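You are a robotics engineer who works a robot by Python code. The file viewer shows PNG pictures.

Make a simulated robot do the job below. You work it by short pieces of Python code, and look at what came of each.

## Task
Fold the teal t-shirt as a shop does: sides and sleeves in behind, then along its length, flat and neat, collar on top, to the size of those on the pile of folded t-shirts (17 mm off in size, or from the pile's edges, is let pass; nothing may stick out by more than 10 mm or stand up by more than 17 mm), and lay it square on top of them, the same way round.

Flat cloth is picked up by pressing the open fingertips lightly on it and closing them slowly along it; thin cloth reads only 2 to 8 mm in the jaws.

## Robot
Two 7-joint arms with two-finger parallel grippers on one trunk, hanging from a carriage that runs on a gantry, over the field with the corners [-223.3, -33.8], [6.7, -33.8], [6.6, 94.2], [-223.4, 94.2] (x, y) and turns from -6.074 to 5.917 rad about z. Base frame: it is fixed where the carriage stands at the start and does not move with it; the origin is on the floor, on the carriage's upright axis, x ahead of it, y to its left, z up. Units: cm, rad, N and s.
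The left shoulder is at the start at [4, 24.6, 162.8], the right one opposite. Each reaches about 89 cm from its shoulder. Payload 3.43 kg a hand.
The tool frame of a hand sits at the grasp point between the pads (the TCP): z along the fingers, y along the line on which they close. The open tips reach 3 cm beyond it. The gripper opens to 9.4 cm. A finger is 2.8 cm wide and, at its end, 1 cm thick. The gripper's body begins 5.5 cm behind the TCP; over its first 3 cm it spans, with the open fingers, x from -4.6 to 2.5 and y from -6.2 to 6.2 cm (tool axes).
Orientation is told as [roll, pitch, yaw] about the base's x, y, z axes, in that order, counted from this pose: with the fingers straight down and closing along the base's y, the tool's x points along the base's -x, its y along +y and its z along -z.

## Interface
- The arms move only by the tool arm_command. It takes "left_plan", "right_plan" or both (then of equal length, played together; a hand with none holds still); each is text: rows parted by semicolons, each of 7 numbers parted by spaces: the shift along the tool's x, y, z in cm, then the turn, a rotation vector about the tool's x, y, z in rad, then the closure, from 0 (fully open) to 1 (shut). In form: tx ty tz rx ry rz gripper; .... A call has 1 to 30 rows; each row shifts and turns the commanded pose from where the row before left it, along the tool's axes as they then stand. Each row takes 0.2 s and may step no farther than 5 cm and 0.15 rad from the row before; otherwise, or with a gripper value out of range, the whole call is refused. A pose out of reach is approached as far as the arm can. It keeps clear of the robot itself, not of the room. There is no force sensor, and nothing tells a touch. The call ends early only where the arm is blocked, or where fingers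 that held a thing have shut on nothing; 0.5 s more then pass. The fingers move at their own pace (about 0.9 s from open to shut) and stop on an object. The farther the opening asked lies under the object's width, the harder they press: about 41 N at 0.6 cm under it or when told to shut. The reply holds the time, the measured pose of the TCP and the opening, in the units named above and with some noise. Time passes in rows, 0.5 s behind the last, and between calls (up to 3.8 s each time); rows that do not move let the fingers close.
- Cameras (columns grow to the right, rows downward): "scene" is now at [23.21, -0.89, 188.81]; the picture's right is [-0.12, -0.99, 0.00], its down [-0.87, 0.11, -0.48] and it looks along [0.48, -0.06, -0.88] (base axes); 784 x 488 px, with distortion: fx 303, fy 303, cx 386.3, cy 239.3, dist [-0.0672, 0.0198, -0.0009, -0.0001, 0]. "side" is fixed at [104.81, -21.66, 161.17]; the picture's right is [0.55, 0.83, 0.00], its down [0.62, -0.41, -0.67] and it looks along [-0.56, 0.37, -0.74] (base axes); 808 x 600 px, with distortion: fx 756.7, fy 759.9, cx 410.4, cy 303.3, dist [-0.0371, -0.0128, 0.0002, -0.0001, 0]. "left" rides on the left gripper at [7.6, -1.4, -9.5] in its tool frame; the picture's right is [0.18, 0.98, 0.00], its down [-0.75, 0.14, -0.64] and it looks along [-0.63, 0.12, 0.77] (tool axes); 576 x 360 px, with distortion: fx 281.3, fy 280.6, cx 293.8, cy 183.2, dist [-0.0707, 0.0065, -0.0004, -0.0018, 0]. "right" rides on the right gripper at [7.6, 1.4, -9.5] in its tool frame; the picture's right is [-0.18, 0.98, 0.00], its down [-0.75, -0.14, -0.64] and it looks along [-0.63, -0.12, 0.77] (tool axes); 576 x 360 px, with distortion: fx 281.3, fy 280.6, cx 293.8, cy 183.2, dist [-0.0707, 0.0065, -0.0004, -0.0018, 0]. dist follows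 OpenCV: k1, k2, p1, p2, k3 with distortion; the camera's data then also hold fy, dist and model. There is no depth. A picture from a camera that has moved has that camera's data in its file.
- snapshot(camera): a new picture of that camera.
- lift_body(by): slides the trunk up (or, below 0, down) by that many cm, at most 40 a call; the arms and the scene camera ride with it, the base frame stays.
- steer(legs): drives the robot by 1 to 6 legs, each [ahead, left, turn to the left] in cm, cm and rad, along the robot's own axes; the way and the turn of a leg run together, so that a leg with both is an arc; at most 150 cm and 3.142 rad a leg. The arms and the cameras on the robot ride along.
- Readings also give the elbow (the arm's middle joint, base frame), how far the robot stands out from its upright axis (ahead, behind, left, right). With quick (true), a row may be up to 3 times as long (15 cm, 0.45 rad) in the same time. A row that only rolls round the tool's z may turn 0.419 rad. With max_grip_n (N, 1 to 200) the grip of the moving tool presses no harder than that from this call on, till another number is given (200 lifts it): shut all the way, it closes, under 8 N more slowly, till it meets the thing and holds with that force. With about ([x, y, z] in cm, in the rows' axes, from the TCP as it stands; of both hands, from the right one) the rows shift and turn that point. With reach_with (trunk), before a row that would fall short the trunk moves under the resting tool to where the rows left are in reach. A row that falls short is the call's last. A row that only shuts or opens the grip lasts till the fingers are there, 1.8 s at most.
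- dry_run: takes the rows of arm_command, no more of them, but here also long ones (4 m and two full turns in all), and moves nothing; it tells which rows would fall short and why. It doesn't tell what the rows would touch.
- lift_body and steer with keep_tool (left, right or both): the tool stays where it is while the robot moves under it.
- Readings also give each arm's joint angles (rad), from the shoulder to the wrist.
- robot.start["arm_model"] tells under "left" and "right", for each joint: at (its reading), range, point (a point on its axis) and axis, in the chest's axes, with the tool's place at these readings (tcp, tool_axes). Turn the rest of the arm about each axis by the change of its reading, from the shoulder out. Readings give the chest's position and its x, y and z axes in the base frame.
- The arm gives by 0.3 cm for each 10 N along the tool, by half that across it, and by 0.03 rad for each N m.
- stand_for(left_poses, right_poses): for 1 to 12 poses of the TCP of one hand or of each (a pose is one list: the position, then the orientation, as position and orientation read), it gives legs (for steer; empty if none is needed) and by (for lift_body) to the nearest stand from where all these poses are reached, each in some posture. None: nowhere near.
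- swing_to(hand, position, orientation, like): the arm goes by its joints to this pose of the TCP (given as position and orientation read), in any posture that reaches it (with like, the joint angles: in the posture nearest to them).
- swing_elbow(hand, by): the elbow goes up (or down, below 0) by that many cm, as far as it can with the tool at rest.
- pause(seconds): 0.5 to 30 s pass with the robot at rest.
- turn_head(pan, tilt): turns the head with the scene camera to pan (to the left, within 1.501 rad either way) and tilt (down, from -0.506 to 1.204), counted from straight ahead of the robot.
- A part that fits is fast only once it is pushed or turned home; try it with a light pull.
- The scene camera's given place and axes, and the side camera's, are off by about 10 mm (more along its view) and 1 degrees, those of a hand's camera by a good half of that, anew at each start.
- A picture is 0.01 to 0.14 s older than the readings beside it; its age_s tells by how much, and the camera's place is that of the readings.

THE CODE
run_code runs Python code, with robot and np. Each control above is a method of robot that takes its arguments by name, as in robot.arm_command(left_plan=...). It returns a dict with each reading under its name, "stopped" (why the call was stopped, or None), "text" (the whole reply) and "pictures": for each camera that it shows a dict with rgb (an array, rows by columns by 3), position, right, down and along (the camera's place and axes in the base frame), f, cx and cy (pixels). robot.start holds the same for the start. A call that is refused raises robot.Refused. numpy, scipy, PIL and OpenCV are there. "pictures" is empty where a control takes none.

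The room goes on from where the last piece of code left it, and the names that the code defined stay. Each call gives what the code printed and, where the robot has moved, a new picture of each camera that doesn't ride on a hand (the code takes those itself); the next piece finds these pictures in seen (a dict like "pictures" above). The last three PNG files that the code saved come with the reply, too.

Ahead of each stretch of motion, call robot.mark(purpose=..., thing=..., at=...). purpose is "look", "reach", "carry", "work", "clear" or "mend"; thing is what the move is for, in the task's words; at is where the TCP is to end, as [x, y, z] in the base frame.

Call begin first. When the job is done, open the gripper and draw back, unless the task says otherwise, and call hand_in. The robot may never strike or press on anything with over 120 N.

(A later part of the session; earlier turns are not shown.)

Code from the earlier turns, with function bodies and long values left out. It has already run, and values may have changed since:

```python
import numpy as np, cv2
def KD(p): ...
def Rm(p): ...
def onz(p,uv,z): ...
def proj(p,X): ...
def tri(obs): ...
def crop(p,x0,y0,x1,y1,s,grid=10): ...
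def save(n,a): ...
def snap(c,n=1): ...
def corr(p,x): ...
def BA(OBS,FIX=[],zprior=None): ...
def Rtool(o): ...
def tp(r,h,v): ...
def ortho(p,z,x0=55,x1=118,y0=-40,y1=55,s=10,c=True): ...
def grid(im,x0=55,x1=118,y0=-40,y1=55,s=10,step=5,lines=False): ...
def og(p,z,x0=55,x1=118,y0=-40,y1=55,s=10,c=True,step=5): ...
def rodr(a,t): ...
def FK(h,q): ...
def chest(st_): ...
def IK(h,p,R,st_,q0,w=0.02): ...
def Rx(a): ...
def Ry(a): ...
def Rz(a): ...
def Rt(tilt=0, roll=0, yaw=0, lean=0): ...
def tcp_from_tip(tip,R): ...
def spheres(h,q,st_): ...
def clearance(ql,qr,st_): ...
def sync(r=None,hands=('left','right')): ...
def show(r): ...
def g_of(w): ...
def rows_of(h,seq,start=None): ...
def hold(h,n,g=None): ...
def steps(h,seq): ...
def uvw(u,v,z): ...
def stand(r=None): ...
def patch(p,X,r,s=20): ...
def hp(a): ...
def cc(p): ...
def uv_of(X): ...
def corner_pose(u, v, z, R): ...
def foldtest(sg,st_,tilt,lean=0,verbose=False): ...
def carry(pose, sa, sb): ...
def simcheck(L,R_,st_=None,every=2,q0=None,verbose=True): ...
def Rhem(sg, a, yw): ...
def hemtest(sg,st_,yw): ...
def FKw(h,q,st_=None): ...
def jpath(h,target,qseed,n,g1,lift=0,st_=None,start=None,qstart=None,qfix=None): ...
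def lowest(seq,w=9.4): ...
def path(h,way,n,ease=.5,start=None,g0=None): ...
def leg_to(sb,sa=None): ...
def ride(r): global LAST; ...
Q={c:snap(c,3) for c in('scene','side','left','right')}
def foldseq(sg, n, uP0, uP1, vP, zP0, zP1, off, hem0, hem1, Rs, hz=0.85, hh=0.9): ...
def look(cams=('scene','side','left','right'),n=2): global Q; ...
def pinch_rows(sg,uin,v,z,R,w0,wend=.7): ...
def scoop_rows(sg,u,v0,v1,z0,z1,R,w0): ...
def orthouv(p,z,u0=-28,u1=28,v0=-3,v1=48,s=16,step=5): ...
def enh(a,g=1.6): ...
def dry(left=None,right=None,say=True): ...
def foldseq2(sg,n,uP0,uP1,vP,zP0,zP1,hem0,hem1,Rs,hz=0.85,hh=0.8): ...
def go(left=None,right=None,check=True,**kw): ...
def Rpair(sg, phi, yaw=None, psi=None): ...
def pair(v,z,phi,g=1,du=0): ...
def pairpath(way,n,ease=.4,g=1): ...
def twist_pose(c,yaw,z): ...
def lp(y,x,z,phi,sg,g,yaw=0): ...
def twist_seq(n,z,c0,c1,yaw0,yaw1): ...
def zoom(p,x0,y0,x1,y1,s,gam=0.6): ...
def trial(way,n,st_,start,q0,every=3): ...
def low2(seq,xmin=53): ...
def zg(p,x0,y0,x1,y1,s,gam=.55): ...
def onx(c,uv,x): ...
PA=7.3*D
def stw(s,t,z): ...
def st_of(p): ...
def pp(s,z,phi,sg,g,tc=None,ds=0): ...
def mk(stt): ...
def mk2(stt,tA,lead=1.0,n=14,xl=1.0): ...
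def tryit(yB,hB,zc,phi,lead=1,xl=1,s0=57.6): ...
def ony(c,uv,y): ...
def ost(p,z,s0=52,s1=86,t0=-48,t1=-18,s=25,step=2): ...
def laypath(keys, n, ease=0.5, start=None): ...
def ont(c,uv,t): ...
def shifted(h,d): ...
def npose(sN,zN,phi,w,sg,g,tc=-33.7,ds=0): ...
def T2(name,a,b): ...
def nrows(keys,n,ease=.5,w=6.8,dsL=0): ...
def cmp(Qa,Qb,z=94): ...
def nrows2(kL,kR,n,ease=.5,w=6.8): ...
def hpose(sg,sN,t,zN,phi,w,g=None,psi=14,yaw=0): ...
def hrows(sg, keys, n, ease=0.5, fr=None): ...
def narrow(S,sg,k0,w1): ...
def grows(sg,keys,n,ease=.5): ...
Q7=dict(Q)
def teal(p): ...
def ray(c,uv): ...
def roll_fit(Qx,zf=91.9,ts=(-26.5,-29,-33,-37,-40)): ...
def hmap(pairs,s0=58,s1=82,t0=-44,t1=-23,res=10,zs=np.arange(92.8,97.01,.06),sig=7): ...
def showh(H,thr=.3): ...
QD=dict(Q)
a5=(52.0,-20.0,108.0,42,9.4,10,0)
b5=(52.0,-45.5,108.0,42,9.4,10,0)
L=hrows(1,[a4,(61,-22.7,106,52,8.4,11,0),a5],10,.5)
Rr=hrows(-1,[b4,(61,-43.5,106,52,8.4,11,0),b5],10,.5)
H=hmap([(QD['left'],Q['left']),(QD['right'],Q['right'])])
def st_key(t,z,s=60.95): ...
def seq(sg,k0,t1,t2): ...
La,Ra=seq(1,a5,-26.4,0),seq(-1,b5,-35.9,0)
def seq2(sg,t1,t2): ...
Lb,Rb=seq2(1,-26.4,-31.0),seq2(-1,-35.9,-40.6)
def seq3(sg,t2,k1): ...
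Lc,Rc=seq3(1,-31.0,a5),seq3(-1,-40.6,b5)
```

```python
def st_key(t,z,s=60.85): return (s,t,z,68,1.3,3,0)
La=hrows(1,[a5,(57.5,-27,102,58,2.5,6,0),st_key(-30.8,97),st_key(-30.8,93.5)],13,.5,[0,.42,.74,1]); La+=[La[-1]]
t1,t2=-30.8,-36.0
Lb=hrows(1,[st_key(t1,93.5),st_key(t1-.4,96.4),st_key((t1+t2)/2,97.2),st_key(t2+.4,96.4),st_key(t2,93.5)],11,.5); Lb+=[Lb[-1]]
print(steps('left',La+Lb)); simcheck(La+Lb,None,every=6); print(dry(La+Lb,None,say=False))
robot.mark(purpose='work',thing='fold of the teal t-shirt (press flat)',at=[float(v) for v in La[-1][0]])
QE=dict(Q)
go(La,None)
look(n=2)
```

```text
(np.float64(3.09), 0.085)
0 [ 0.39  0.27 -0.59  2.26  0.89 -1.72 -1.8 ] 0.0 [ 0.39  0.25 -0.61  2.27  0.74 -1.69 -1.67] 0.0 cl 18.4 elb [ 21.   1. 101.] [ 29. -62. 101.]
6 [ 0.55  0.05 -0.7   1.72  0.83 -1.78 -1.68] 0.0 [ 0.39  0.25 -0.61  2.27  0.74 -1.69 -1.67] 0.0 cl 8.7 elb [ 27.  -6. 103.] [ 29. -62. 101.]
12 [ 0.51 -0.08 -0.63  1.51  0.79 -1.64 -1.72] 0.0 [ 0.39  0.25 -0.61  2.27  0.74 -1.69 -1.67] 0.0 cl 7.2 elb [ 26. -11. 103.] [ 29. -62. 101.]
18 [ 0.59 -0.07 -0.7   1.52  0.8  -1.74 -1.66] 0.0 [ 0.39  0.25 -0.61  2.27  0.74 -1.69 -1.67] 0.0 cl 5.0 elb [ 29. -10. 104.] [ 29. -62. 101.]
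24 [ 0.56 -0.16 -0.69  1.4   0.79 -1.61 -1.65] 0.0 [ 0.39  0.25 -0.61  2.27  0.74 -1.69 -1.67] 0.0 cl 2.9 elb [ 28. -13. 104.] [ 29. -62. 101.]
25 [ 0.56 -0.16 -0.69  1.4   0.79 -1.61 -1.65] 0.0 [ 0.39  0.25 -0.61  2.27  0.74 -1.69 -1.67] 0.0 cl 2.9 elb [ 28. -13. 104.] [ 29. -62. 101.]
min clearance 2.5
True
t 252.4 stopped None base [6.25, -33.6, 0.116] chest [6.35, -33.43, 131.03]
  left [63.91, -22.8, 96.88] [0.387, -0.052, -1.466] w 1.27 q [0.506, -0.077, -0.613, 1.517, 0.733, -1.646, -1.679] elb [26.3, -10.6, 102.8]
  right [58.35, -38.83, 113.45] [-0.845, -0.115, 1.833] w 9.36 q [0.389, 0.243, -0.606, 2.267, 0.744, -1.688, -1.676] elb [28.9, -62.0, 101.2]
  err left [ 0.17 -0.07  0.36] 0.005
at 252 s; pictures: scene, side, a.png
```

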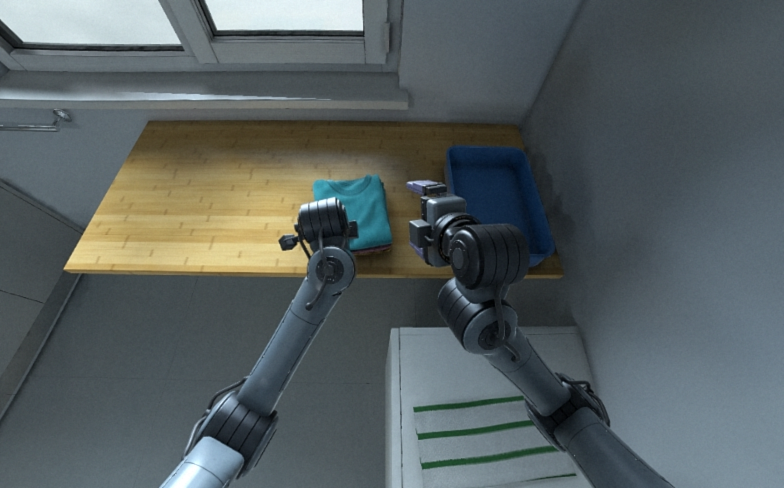

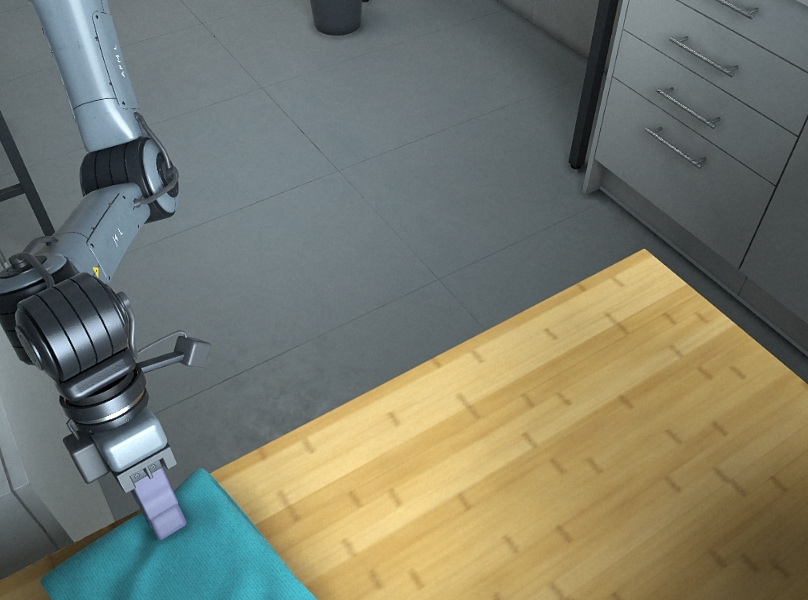

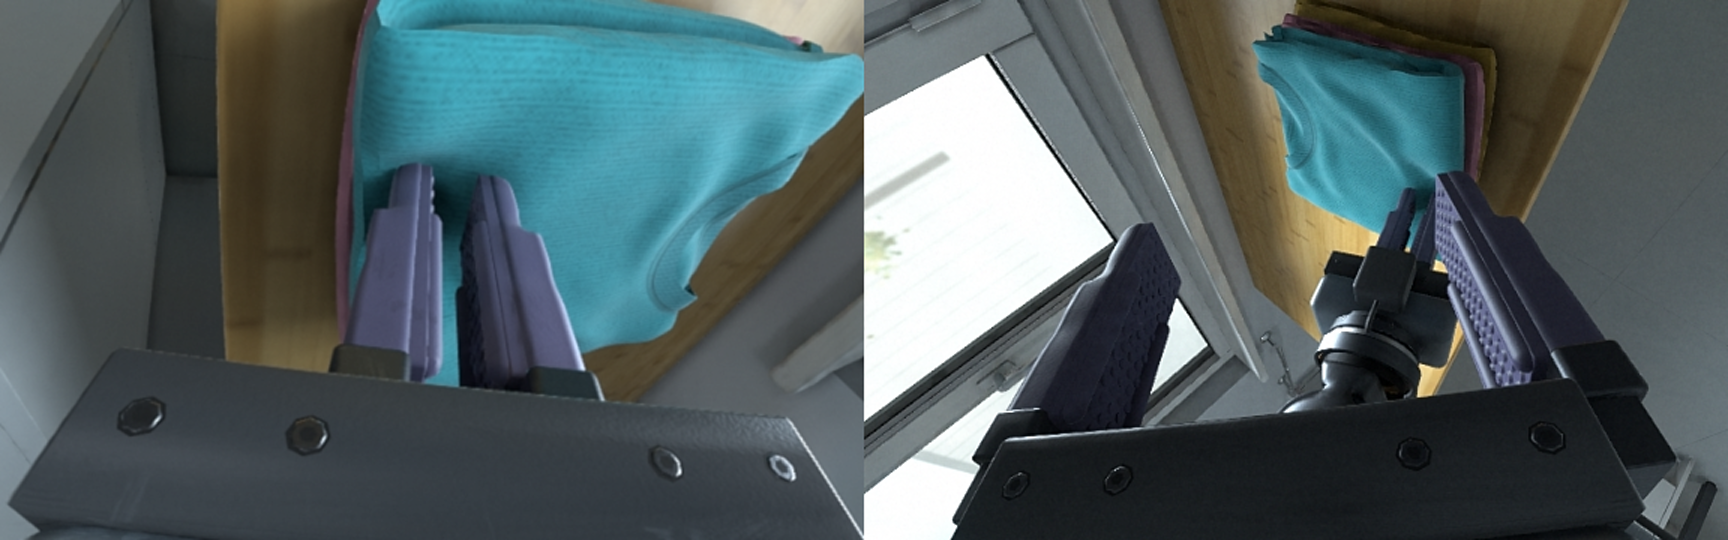

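```python
print(steps('left',Lb), Lb[-1][0].round(1))
robot.mark(purpose='work',thing='teal t-shirt (press the fold flat)',at=[float(v) for v in Lb[-1][0]])
r=go(Lb,None)
Lc=hrows(1,[st_key(-36,93.5),st_key(-35.8,97.3),(57.5,-28,103,55,5,7,0),a5],13,.5,[0,.24,.62,1])
print(steps('left',Lc)); simcheck(Lc,None); dry(Lc,None)
```

```text
(np.float64(1.36), 0) [ 64.4 -27.9  96.5]
t 255.0 stopped None base [6.25, -33.6, 0.116] chest [6.34, -33.41, 131.05]
  left [64.5, -27.93, 96.83] [0.386, -0.054, -1.466] w 1.3 q [0.559, -0.162, -0.688, 1.4, 0.794, -1.613, -1.655] elb [27.7, -13.5, 104.2]
  right [58.34, -38.81, 113.45] [-0.845, -0.115, 1.833] w 9.36 q [0.389, 0.243, -0.606, 2.267, 0.744, -1.688, -1.676] elb [28.9, -62.0, 101.2]
  err left [ 0.1  -0.04  0.31] 0.006
(np.float64(3.88), 0.094)
0 [ 0.57 -0.15 -0.7   1.41  0.8  -1.63 -1.65] 0.0 [ 0.39  0.25 -0.61  2.27  0.74 -1.69 -1.67] 0.0 cl 2.7 elb [ 28. -13. 104.] [ 29. -62. 101.]
2 [ 0.6  -0.13 -0.72  1.43  0.81 -1.68 -1.63] 0.0 [ 0.39  0.25 -0.61  2.27  0.74 -1.69 -1.67] 0.0 cl 2.3 elb [ 29. -13. 105.] [ 29. -62. 101.]
4 [ 0.63 -0.08 -0.75  1.51  0.82 -1.75 -1.62] 0.0 [ 0.39  0.25 -0.61  2.27  0.74 -1.69 -1.67] 0.0 cl 3.0 elb [ 29. -11. 105.] [ 29. -62. 101.]
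6 [ 0.55  0.08 -0.73  1.82  0.84 -1.74 -1.67] 0.0 [ 0.39  0.25 -0.61  2.27  0.74 -1.69 -1.67] 0.0 cl 9.2 elb [ 27.  -5. 103.] [ 29. -62. 101.]
8 [ 0.48  0.19 -0.67  2.05  0.86 -1.72 -1.72] 0.0 [ 0.39  0.25 -0.61  2.27  0.74 -1.69 -1.67] 0.0 cl 14.6 elb [ 24.  -2. 102.] [ 29. -62. 101.]
10 [ 0.42  0.25 -0.61  2.2   0.87 -1.71 -1.78] 0.0 [ 0.39  0.25 -0.61  2.27  0.74 -1.69 -1.67] 0.0 cl 17.4 elb [ 22.   0. 102.] [ 29. -62. 101.]
12 [ 0.37  0.28 -0.56  2.29  0.89 -1.71 -1.83] 0.0 [ 0.39  0.25 -0.61  2.27  0.74 -1.69 -1.67] 0.0 cl 19.1 elb [ 21.   1. 101.] [ 29. -62. 101.]
min clearance 2.2
every row is in reach
at 255 s; pictures: scene, side
```

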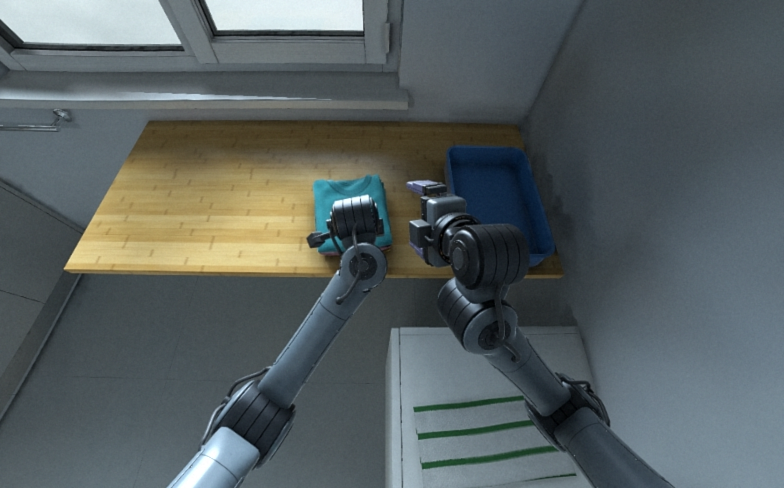

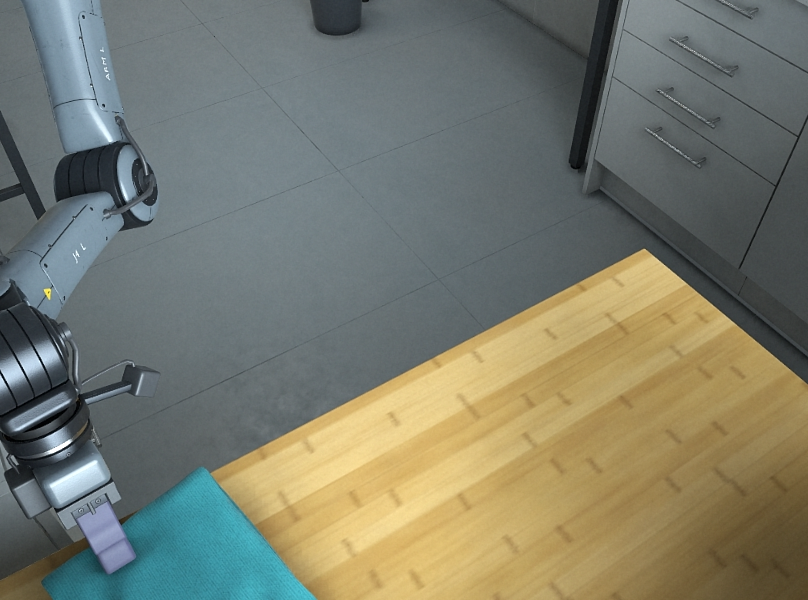

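```python
robot.mark(purpose='clear',thing='teal t-shirt',at=[float(v) for v in Lc[-1][0]])
r=go(Lc,None)
look(n=4)
save('b.png',ost(Q['scene'],94,54,86,-48,-19,25))
im=Q['side']['rgb'][430:600,0:340]
save('c.png',cv2.resize(im,None,fx=3.5,fy=3.5,interpolation=cv2.INTER_CUBIC))
```

```text
t 258.1 stopped None base [6.25, -33.6, 0.116] chest [6.3, -33.45, 131.0]
  left [55.04, -12.58, 113.44] [0.843, -0.119, -1.571] w 9.39 q [0.386, 0.286, -0.572, 2.288, 0.916, -1.714, -1.836] elb [21.1, 1.2, 101.4]
  right [58.29, -38.86, 113.43] [-0.845, -0.115, 1.833] w 9.36 q [0.391, 0.244, -0.606, 2.267, 0.744, -1.689, -1.674] elb [29.0, -62.0, 101.2]
  err left [ 0.04  0.01 -0.03] 0.004
at 258 s; pictures: scene, side, a.png, b.png, c.png
```

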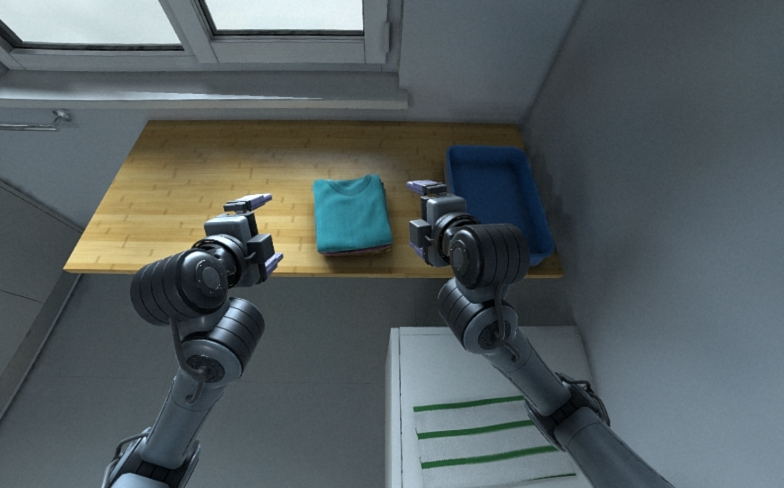

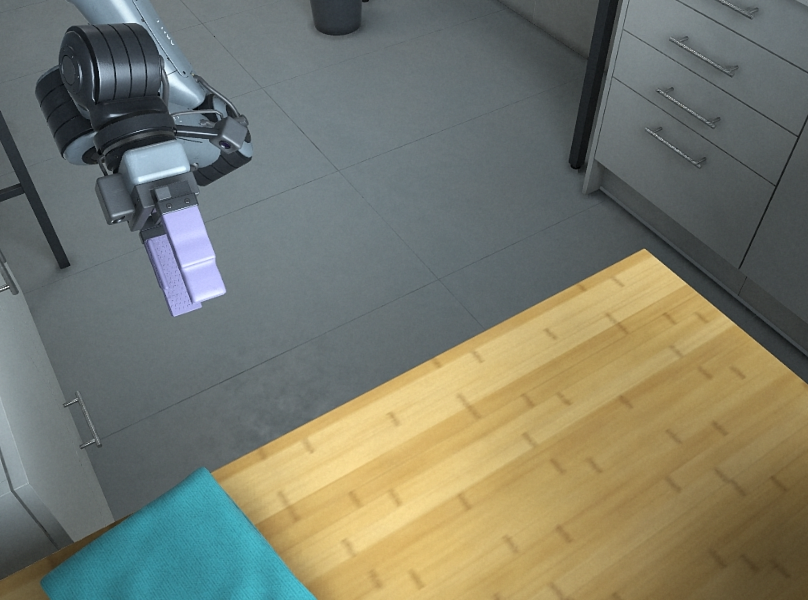

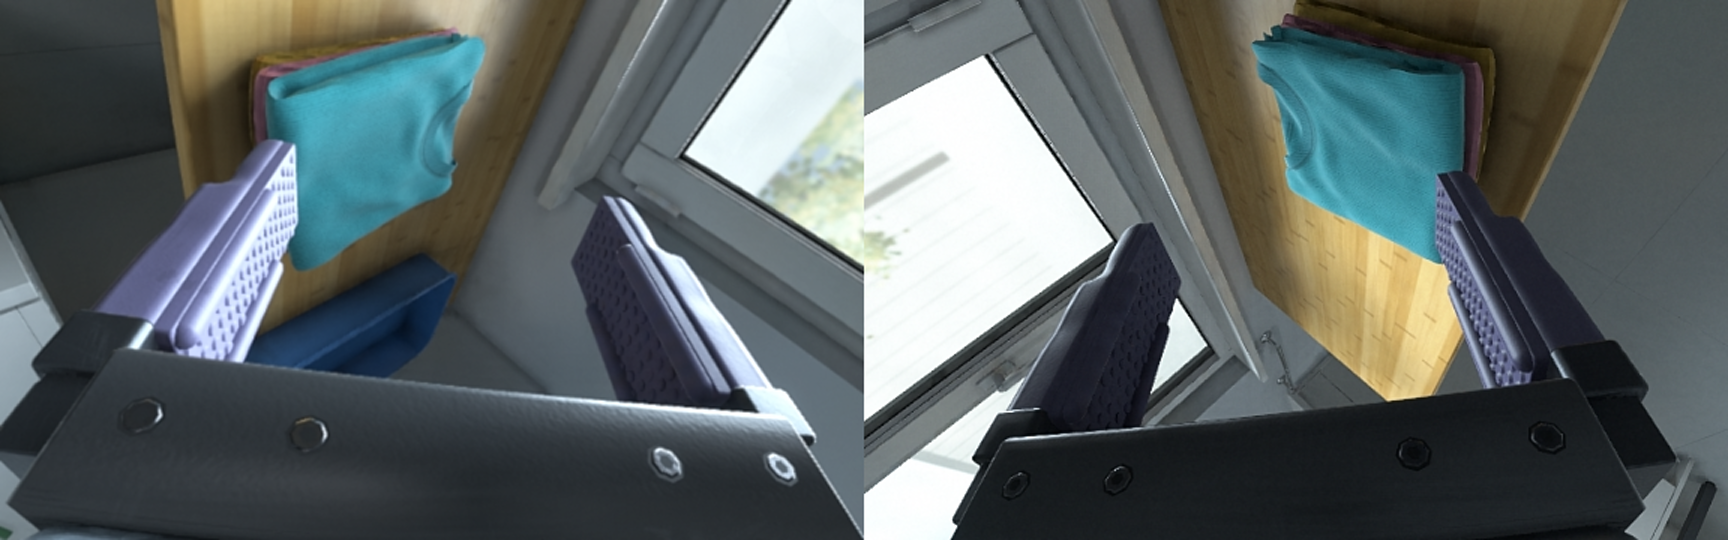

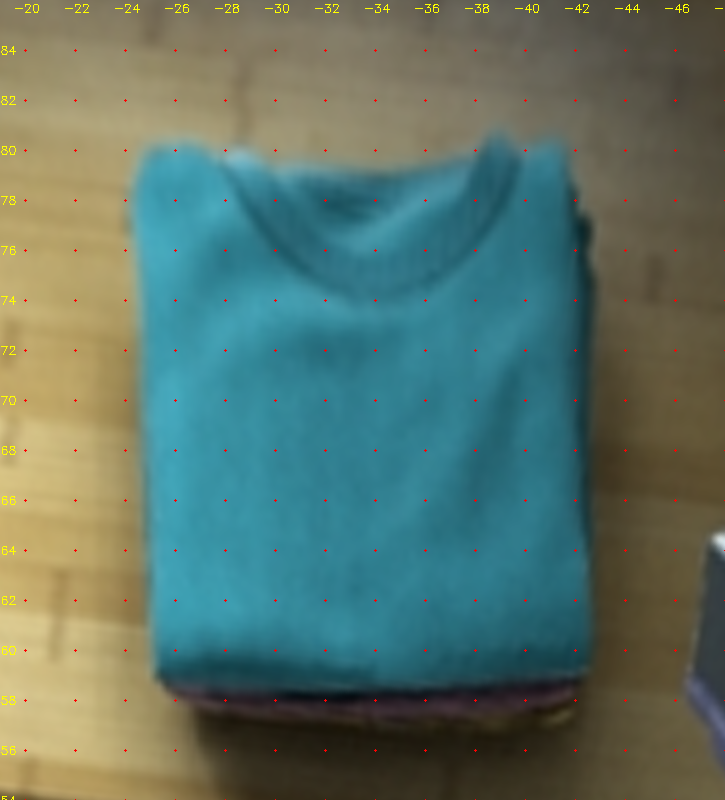

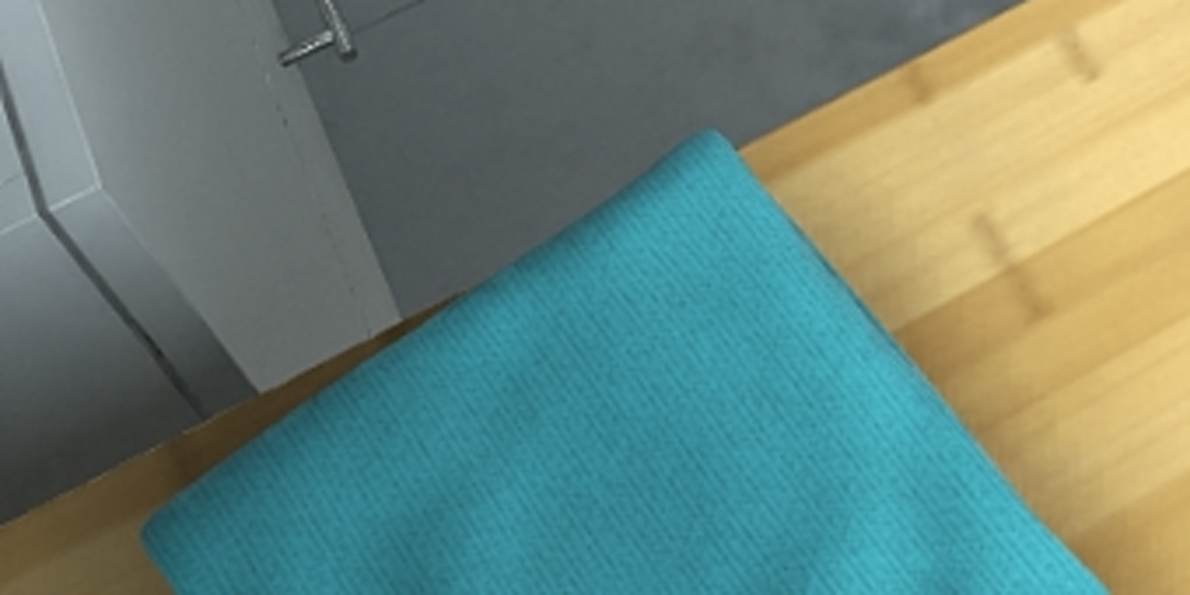

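```python
A=cv2.resize(Q['left']['rgb'][5:195,150:340],None,fx=4.5,fy=4.5,interpolation=cv2.INTER_CUBIC)
B=cv2.resize(Q['right']['rgb'][0:190,245:435],None,fx=4.5,fy=4.5,interpolation=cv2.INTER_CUBIC)
save('a.png',np.hstack([A,B]))
try: print(roll_fit(Q))
except Exception as e: print('roll_fit',e)
```

```text
[(-26.5, np.float64(58.8), np.float64(96.41), [np.float64(58.6), np.float64(59.22)]), (-29, np.float64(58.68), np.float64(95.53), [np.float64(58.84), np.float64(58.92)]), (-33, np.float64(58.55), np.float64(95.13), [np.float64(58.88), np.float64(58.72)]), (-37, np.float64(58.81), np.float64(95.46), [np.float64(59.0), np.float64(59.04)]), (-40, np.float64(59.0), np.float64(95.4), [np.float64(59.22), np.float64(59.22)])]
at 258 s; pictures: a.png
```

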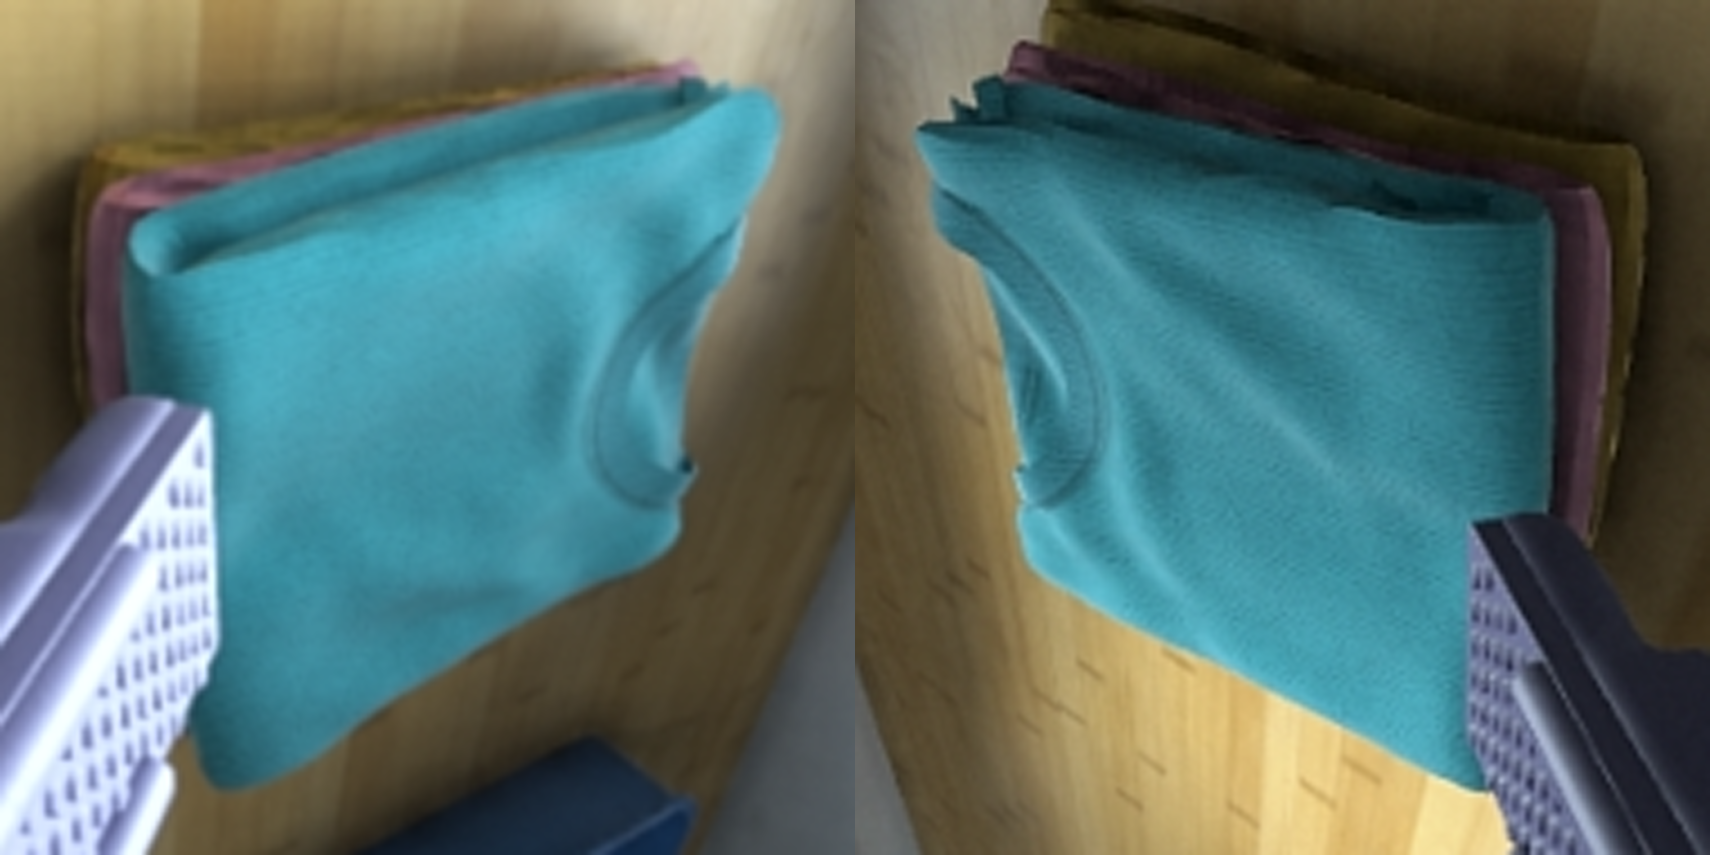

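```python
qs=[k for k,v in globals().items() if isinstance(v,dict) and 'side' in v and 'scene' in v]
print(qs)
for k in qs:
    try:
        print(k,[(a,float(b),float(c)) for a,b,c,d in roll_fit(globals()[k])], np.round(globals()[k]['left']['position'],1) if 'left' in globals()[k] else '')
    except Exception as e: print(k,'err',str(e)[:50])
```

```text
['seen', 'P', 'P0', 'cv', 'CX', 'C0', 'P1', 'P3', 'PP', 'Q', 'P4', 'Q0', 'Q1', 'Q2', 'Q3', 'Q4', 'Q5', 'Q6', 'Q7', 'Qx', 'Q8', 'Q9', 'Q10', 'QA', 'QB', 'QC0', 'QC', 'QD', 'QE']
seen err 'cam'
P err 'cam'
P0 [(-26.5, 55.49, 96.94), (-29, 56.64, 99.48), (-33, 54.81, 95.44), (-37, 54.81, 95.44), (-40, 54.81, 95.44)] [ 37.1  29.3 123.8]
cv err 'function' object is not subscriptable
CX err only integers, slices (`:`), ellipsis (`...`), num
C0 [(-26.5, 55.7, 97.4), (-29, 55.79, 97.6), (-33, 54.81, 95.44), (-37, 54.81, 95.44), (-40, 54.81, 95.44)] [ 38.   29.2 122.8]
P1 [(-26.5, 54.83, 95.49), (-29, 54.83, 95.49), (-33, 54.83, 95.49), (-37, 54.83, 95.49), (-40, 54.83, 95.49)] [ 43.7  40.2 123.8]
P3 [(-26.5, 54.81, 95.44), (-29, 54.81, 95.44), (-33, 54.81, 95.44), (-37, 54.81, 95.44), (-40, 54.81, 95.44)] [ 62.2  19.6 106.6]
PP [(-26.5, 54.81, 95.44), (-29, 54.81, 95.44), (-33, 54.81, 95.44), (-37, 54.81, 95.44), (-40, 54.81, 95.44)] [ 62.2  19.6 106.6]
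Q [(-26.5, 58.8, 96.41), (-29, 58.68, 95.53), (-33, 58.55, 95.13), (-37, 58.81, 95.46), (-40, 59.0, 95.4)] [ 46.9  -4.3 117.8]
P4 [(-26.5, 54.8, 95.43), (-29, 54.8, 95.43), (-33, 54.8, 95.43), (-37, 54.8, 95.43), (-40, 54.8, 95.43)] [ 75.   33.2 116.6]
Q0 [(-26.5, 59.19, 95.76), (-29, 59.16, 95.83), (-33, 59.22, 95.79), (-37, 59.32, 95.89), (-40, 59.65, 96.22)] [ 74.2  -8.  106.2]
Q1 [(-26.5, 59.14, 95.5), (-29, 59.07, 95.63), (-33, 59.11, 95.76), (-37, 59.39, 96.06), (-40, 59.57, 96.16)] [ 73.9  -8.  104.6]
Q2 [(-26.5, 60.47, 96.13), (-29, 60.46, 96.1), (-33, 60.35, 95.67), (-37, 60.64, 95.9), (-40, 60.83, 95.94)] [ 75.8  -7.6 104.5]
Q3 [(-26.5, 57.88, 95.2), (-29, 57.96, 95.59), (-33, 58.0, 96.01), (-37, 58.26, 96.4), (-40, 58.49, 96.47)] [ 73.4  -8.1 104.6]
Q4 [(-26.5, 56.82, 94.78), (-29, 56.73, 95.04), (-33, 56.72, 95.3), (-37, 56.98, 95.49), (-40, 57.3, 96.04)] [ 69.1  -8.9 105.9]
Q5 [(-26.5, 57.78, 94.97), (-29, 57.92, 95.49), (-33, 58.15, 95.95), (-37, 58.23, 95.75), (-40, 58.42, 95.72)] [ 71.   -8.5 107. ]
Q6 [(-26.5, 59.19, 95.96), (-29, 59.17, 95.86), (-33, 59.23, 95.83), (-37, 59.27, 96.02), (-40, 59.63, 96.55)] [ 73.1  -8.  105.1]
Q7 [(-26.5, 59.18, 96.12), (-29, 59.02, 95.79), (-33, 59.03, 95.66), (-37, 59.29, 96.06), (-40, 59.59, 96.52)] [ 72.8  -6.9 109.1]
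Qx [(-26.5, 58.88, 96.22), (-29, 58.9, 95.89), (-33, 58.8, 95.4), (-37, 59.05, 95.86), (-40, 59.22, 95.92)] [ 66.2  -6.5 112.2]
Q8 [(-26.5, 60.1, 92.89), (-29, 59.16, 96.12), (-33, 59.04, 95.73), (-37, 59.3, 96.12), (-40, 60.7, 93.54)] [ 58.3  -9.4 107.7]
Q9 [(-26.5, 59.73, 86.41), (-29, 58.81, 95.26), (-33, 58.69, 94.83), (-37, 58.71, 95.03), (-40, 60.19, 87.02)] [ 58.   -9.4 104.3]
Q10 [(-26.5, 59.91, 92.37), (-29, 58.88, 96.02), (-33, 58.8, 95.4), (-37, 58.83, 95.53), (-40, 60.77, 93.57)] [ 58.2  -9.5 107.7]
QA [(-26.5, 58.86, 96.18), (-29, 58.89, 95.86), (-33, 58.79, 95.36), (-37, 59.04, 95.82), (-40, 59.2, 95.89)] [ 72.4  -7.  109.9]
QB [(-26.5, 58.88, 96.22), (-29, 58.9, 95.89), (-33, 58.8, 95.4), (-37, 59.05, 95.86), (-40, 59.22, 95.92)] [ 66.2  -6.5 112.2]
QC0 [(-26.5, 58.86, 96.18), (-29, 58.89, 95.86), (-33, 58.79, 95.36), (-37, 59.04, 95.82), (-40, 59.2, 95.89)] [ 72.4  -7.  109.9]
QC [(-26.5, 59.01, 96.54), (-29, 58.88, 95.82), (-33, 58.79, 95.13), (-37, 59.01, 95.76), (-40, 59.17, 95.83)] [ 66.2  -6.5 112.2]
QD [(-26.5, 59.04, 96.61), (-29, 58.9, 95.89), (-33, 58.83, 95.23), (-37, 59.04, 95.82), (-40, 59.2, 95.89)] [ 66.2  -6.5 112.2]
QE [(-26.5, 59.04, 96.61), (-29, 58.89, 95.86), (-33, 58.82, 95.2), (-37, 59.02, 95.79), (-40, 59.2, 95.89)] [ 46.9  -4.3 117.8]
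at 258 s; pictures: none, as the robot has not moved
```

```python
def tri_pts(obs):
    A=np.zeros((3,3));b=np.zeros(3);ds=[]
    from scipy.optimize import least_squares
    def f(x): 
        return np.concatenate([np.array(proj(cc(p),np.array([stw(*x)]))).reshape(2)-np.array(uv) for p,uv in obs])
    r=least_squares(f,[60,-25,95]); return r.x.round(2),r.fun.round(1)
ims=[]
for cam,half,sc in(('left',22,16),('side',44,8),('right',22,16),('scene',11,32)):
    p=Q[cam]; c=cc(p); u0,v0=np.array(proj(c,np.array([stw(61,-25,94)]))).reshape(2); x0,y0=int(u0-half),int(v0-half)
    im=cv2.resize(p['rgb'][max(y0,0):y0+2*half,x0:x0+2*half],None,fx=sc,fy=sc,interpolation=cv2.INTER_CUBIC).copy()
    for z,col in((92,(255,0,0)),(94,(255,255,0)),(95,(0,255,0)),(96,(255,255,255))):
        pts=np.array(proj(c,np.array([stw(s,-24.8,z) for s in np.arange(58,67,1.)]))).reshape(-1,2)
        for u,v in pts: cv2.circle(im,(int((u-x0+.5)*sc),int((v-max(y0,0)+.5)*sc)),3,col,-1)
    ims.append(im)
save('a.png',np.vstack([np.hstack(ims[:2]),np.hstack(ims[2:])]))
# visual hull of the top near the fold
ss=np.arange(58.5,66,.5); tt=np.arange(-24,-43.1,-1.); zz=np.arange(92,98,.05)
S3,T3,Z3=np.meshgrid(ss,tt,zz,indexing='ij'); P3_=np.stack([np.cos(PA)*S3-np.sin(PA)*T3,np.sin(PA)*S3+np.cos(PA)*T3,Z3],-1).reshape(-1,3)
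ok=np.ones(len(P3_),bool)
for cam in('left','side','right','scene'):
    p=Q[cam]; m=teal(p).astype(bool); rgb=p['rgb'].astype(int)
    if cam in('left','right'): m=m|((rgb[...,2]>rgb[...,1]+4)&(rgb[...,2]>rgb[...,0]+4))
    uv=np.array(proj(cc(p),P3_)).reshape(-1,2).round().astype(int); ins=(uv[:,0]>=0)&(uv[:,0]<m.shape[1])&(uv[:,1]>=0)&(uv[:,1]<m.shape[0])
    v=np.ones(len(uv),bool); v[ins]=m[uv[ins,1],uv[ins,0]]; ok&=v
ok=ok.reshape(S3.shape); top=np.where(ok,Z3,0).max(2)
print('     ',' '.join('%5.0f'%t for t in tt))
for s,row in zip(ss,top): print('%5.1f'%s,' '.join('%5.1f'%z if z else '    .' for z in row))
```

```text
-24   -25   -26   -27   -28   -29   -30   -31   -32   -33   -34   -35   -36   -37   -38   -39   -40   -41   -42   -43
 58.5     .     .  94.3  94.3  94.1  93.9  93.8  94.0  93.9  93.9  93.7     .     .     .     .     .     .     .     .     .
 59.0     .     .  95.2  95.0  94.8  94.8  94.4  94.8  94.8  94.7  94.5  94.6  94.5  94.5  94.4  94.3  94.1  94.0     .     .
 59.5     .     .  95.5  95.9  95.6  95.5  95.5  95.5  95.6  95.4  95.3  95.4  95.3  95.2  95.1  95.1  94.9  94.9  94.6     .
 60.0     .  93.1  95.7  96.3  96.4  96.4  96.3  96.3  96.3  96.2  96.1  96.2  96.1  96.0  95.9  95.9  95.8  95.6  94.9     .
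 60.5     .  93.0  95.6  96.5  97.1  97.1  97.1  97.0  97.1  97.1  96.9  97.0  96.9  96.8  96.7  96.6  96.5  95.9  95.1     .
 61.0     .  93.3  95.7  96.4  97.1  97.8  97.9  97.9  97.8  97.9  97.6  97.8  97.7  97.6  97.4  97.3  96.7  95.8  95.2     .
 61.5     .  93.2  95.6  96.3  97.1  97.9  97.9  97.9  97.9  97.9  97.9  97.9  97.9  97.9  97.8  97.1  96.6  96.0  95.1     .
 62.0     .  93.5  95.6  96.4  97.2  97.9  97.9  97.9  97.9  97.9  97.9  97.9  97.9  97.9  97.7  97.1  96.5  95.9  95.2     .
 62.5     .  93.8  95.7  96.4  97.1  97.8  97.9  97.9  97.9  97.9  97.9  97.9  97.9  97.9  97.6  96.9  96.5  95.8  95.1     .
 63.0     .  93.8  95.6  96.4  97.2  97.9  97.9  97.9  97.9  97.9  97.9  97.9  97.9  97.9  97.6  96.9  96.3  95.7  95.0     .
 63.5     .  94.1  95.7  96.4  97.1  97.9  97.9  97.9  97.9  97.9  97.9  97.9  97.9  97.9  97.5  96.9  96.3  95.6  94.9     .
 64.0     .  94.0  95.6  96.5  97.3  97.9  97.9  97.9  97.9  97.9  97.9  97.9  97.9  97.9  97.6  96.9  96.2  95.5  94.8     .
 64.5     .  94.4  95.7  96.4  97.2  97.9  97.9  97.9  97.9  97.9  97.9  97.9  97.9  97.9  97.5  96.8  96.1  95.4  94.8     .
 65.0     .  94.3  95.7  96.5  97.3  97.9  97.9  97.9  97.9  97.9  97.9  97.9  97.9  97.9  97.5  96.7  96.1  95.3  94.7     .
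 65.5     .  94.7  95.7  96.4  97.2  97.9  97.9  97.9  97.9  97.9  97.9  97.9  97.9  97.9  97.5  96.8  96.1  95.3  94.7     .
at 258 s; pictures: a.png
```

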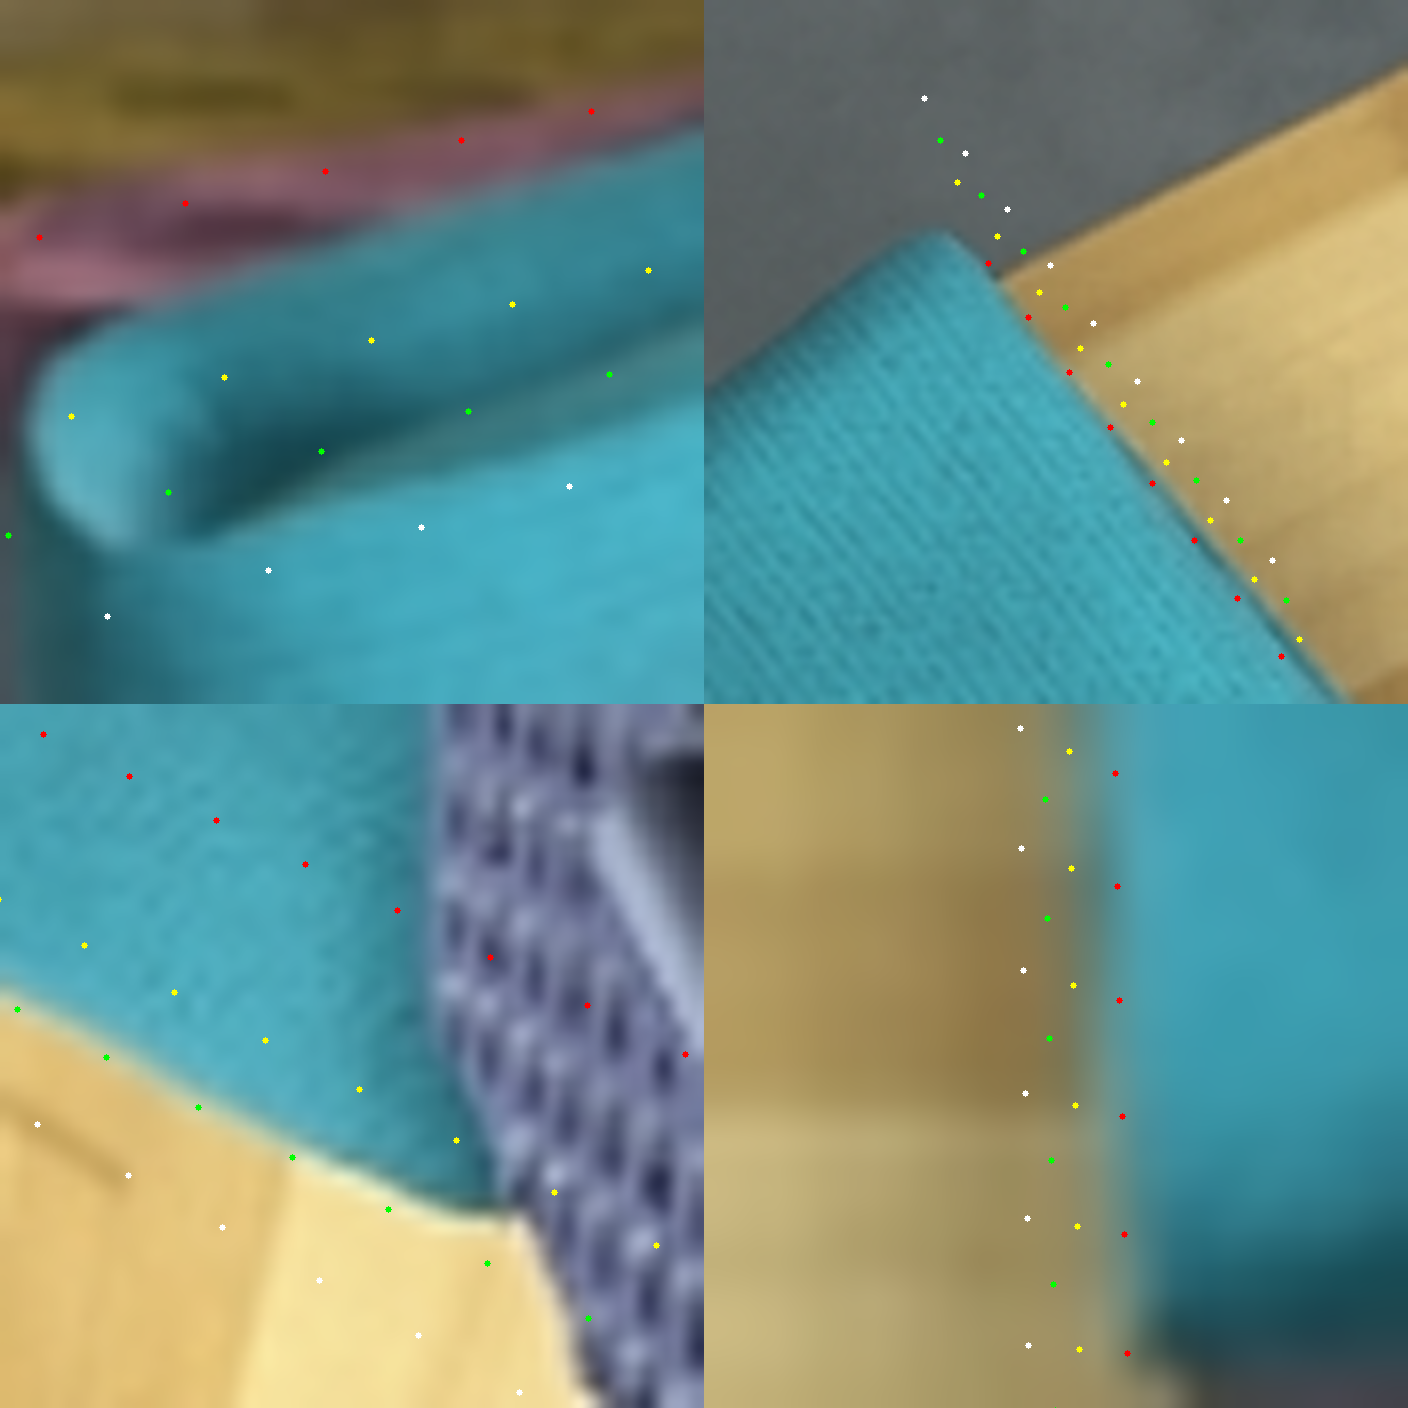

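Request:
hand_in()

```text
Handed in.
```

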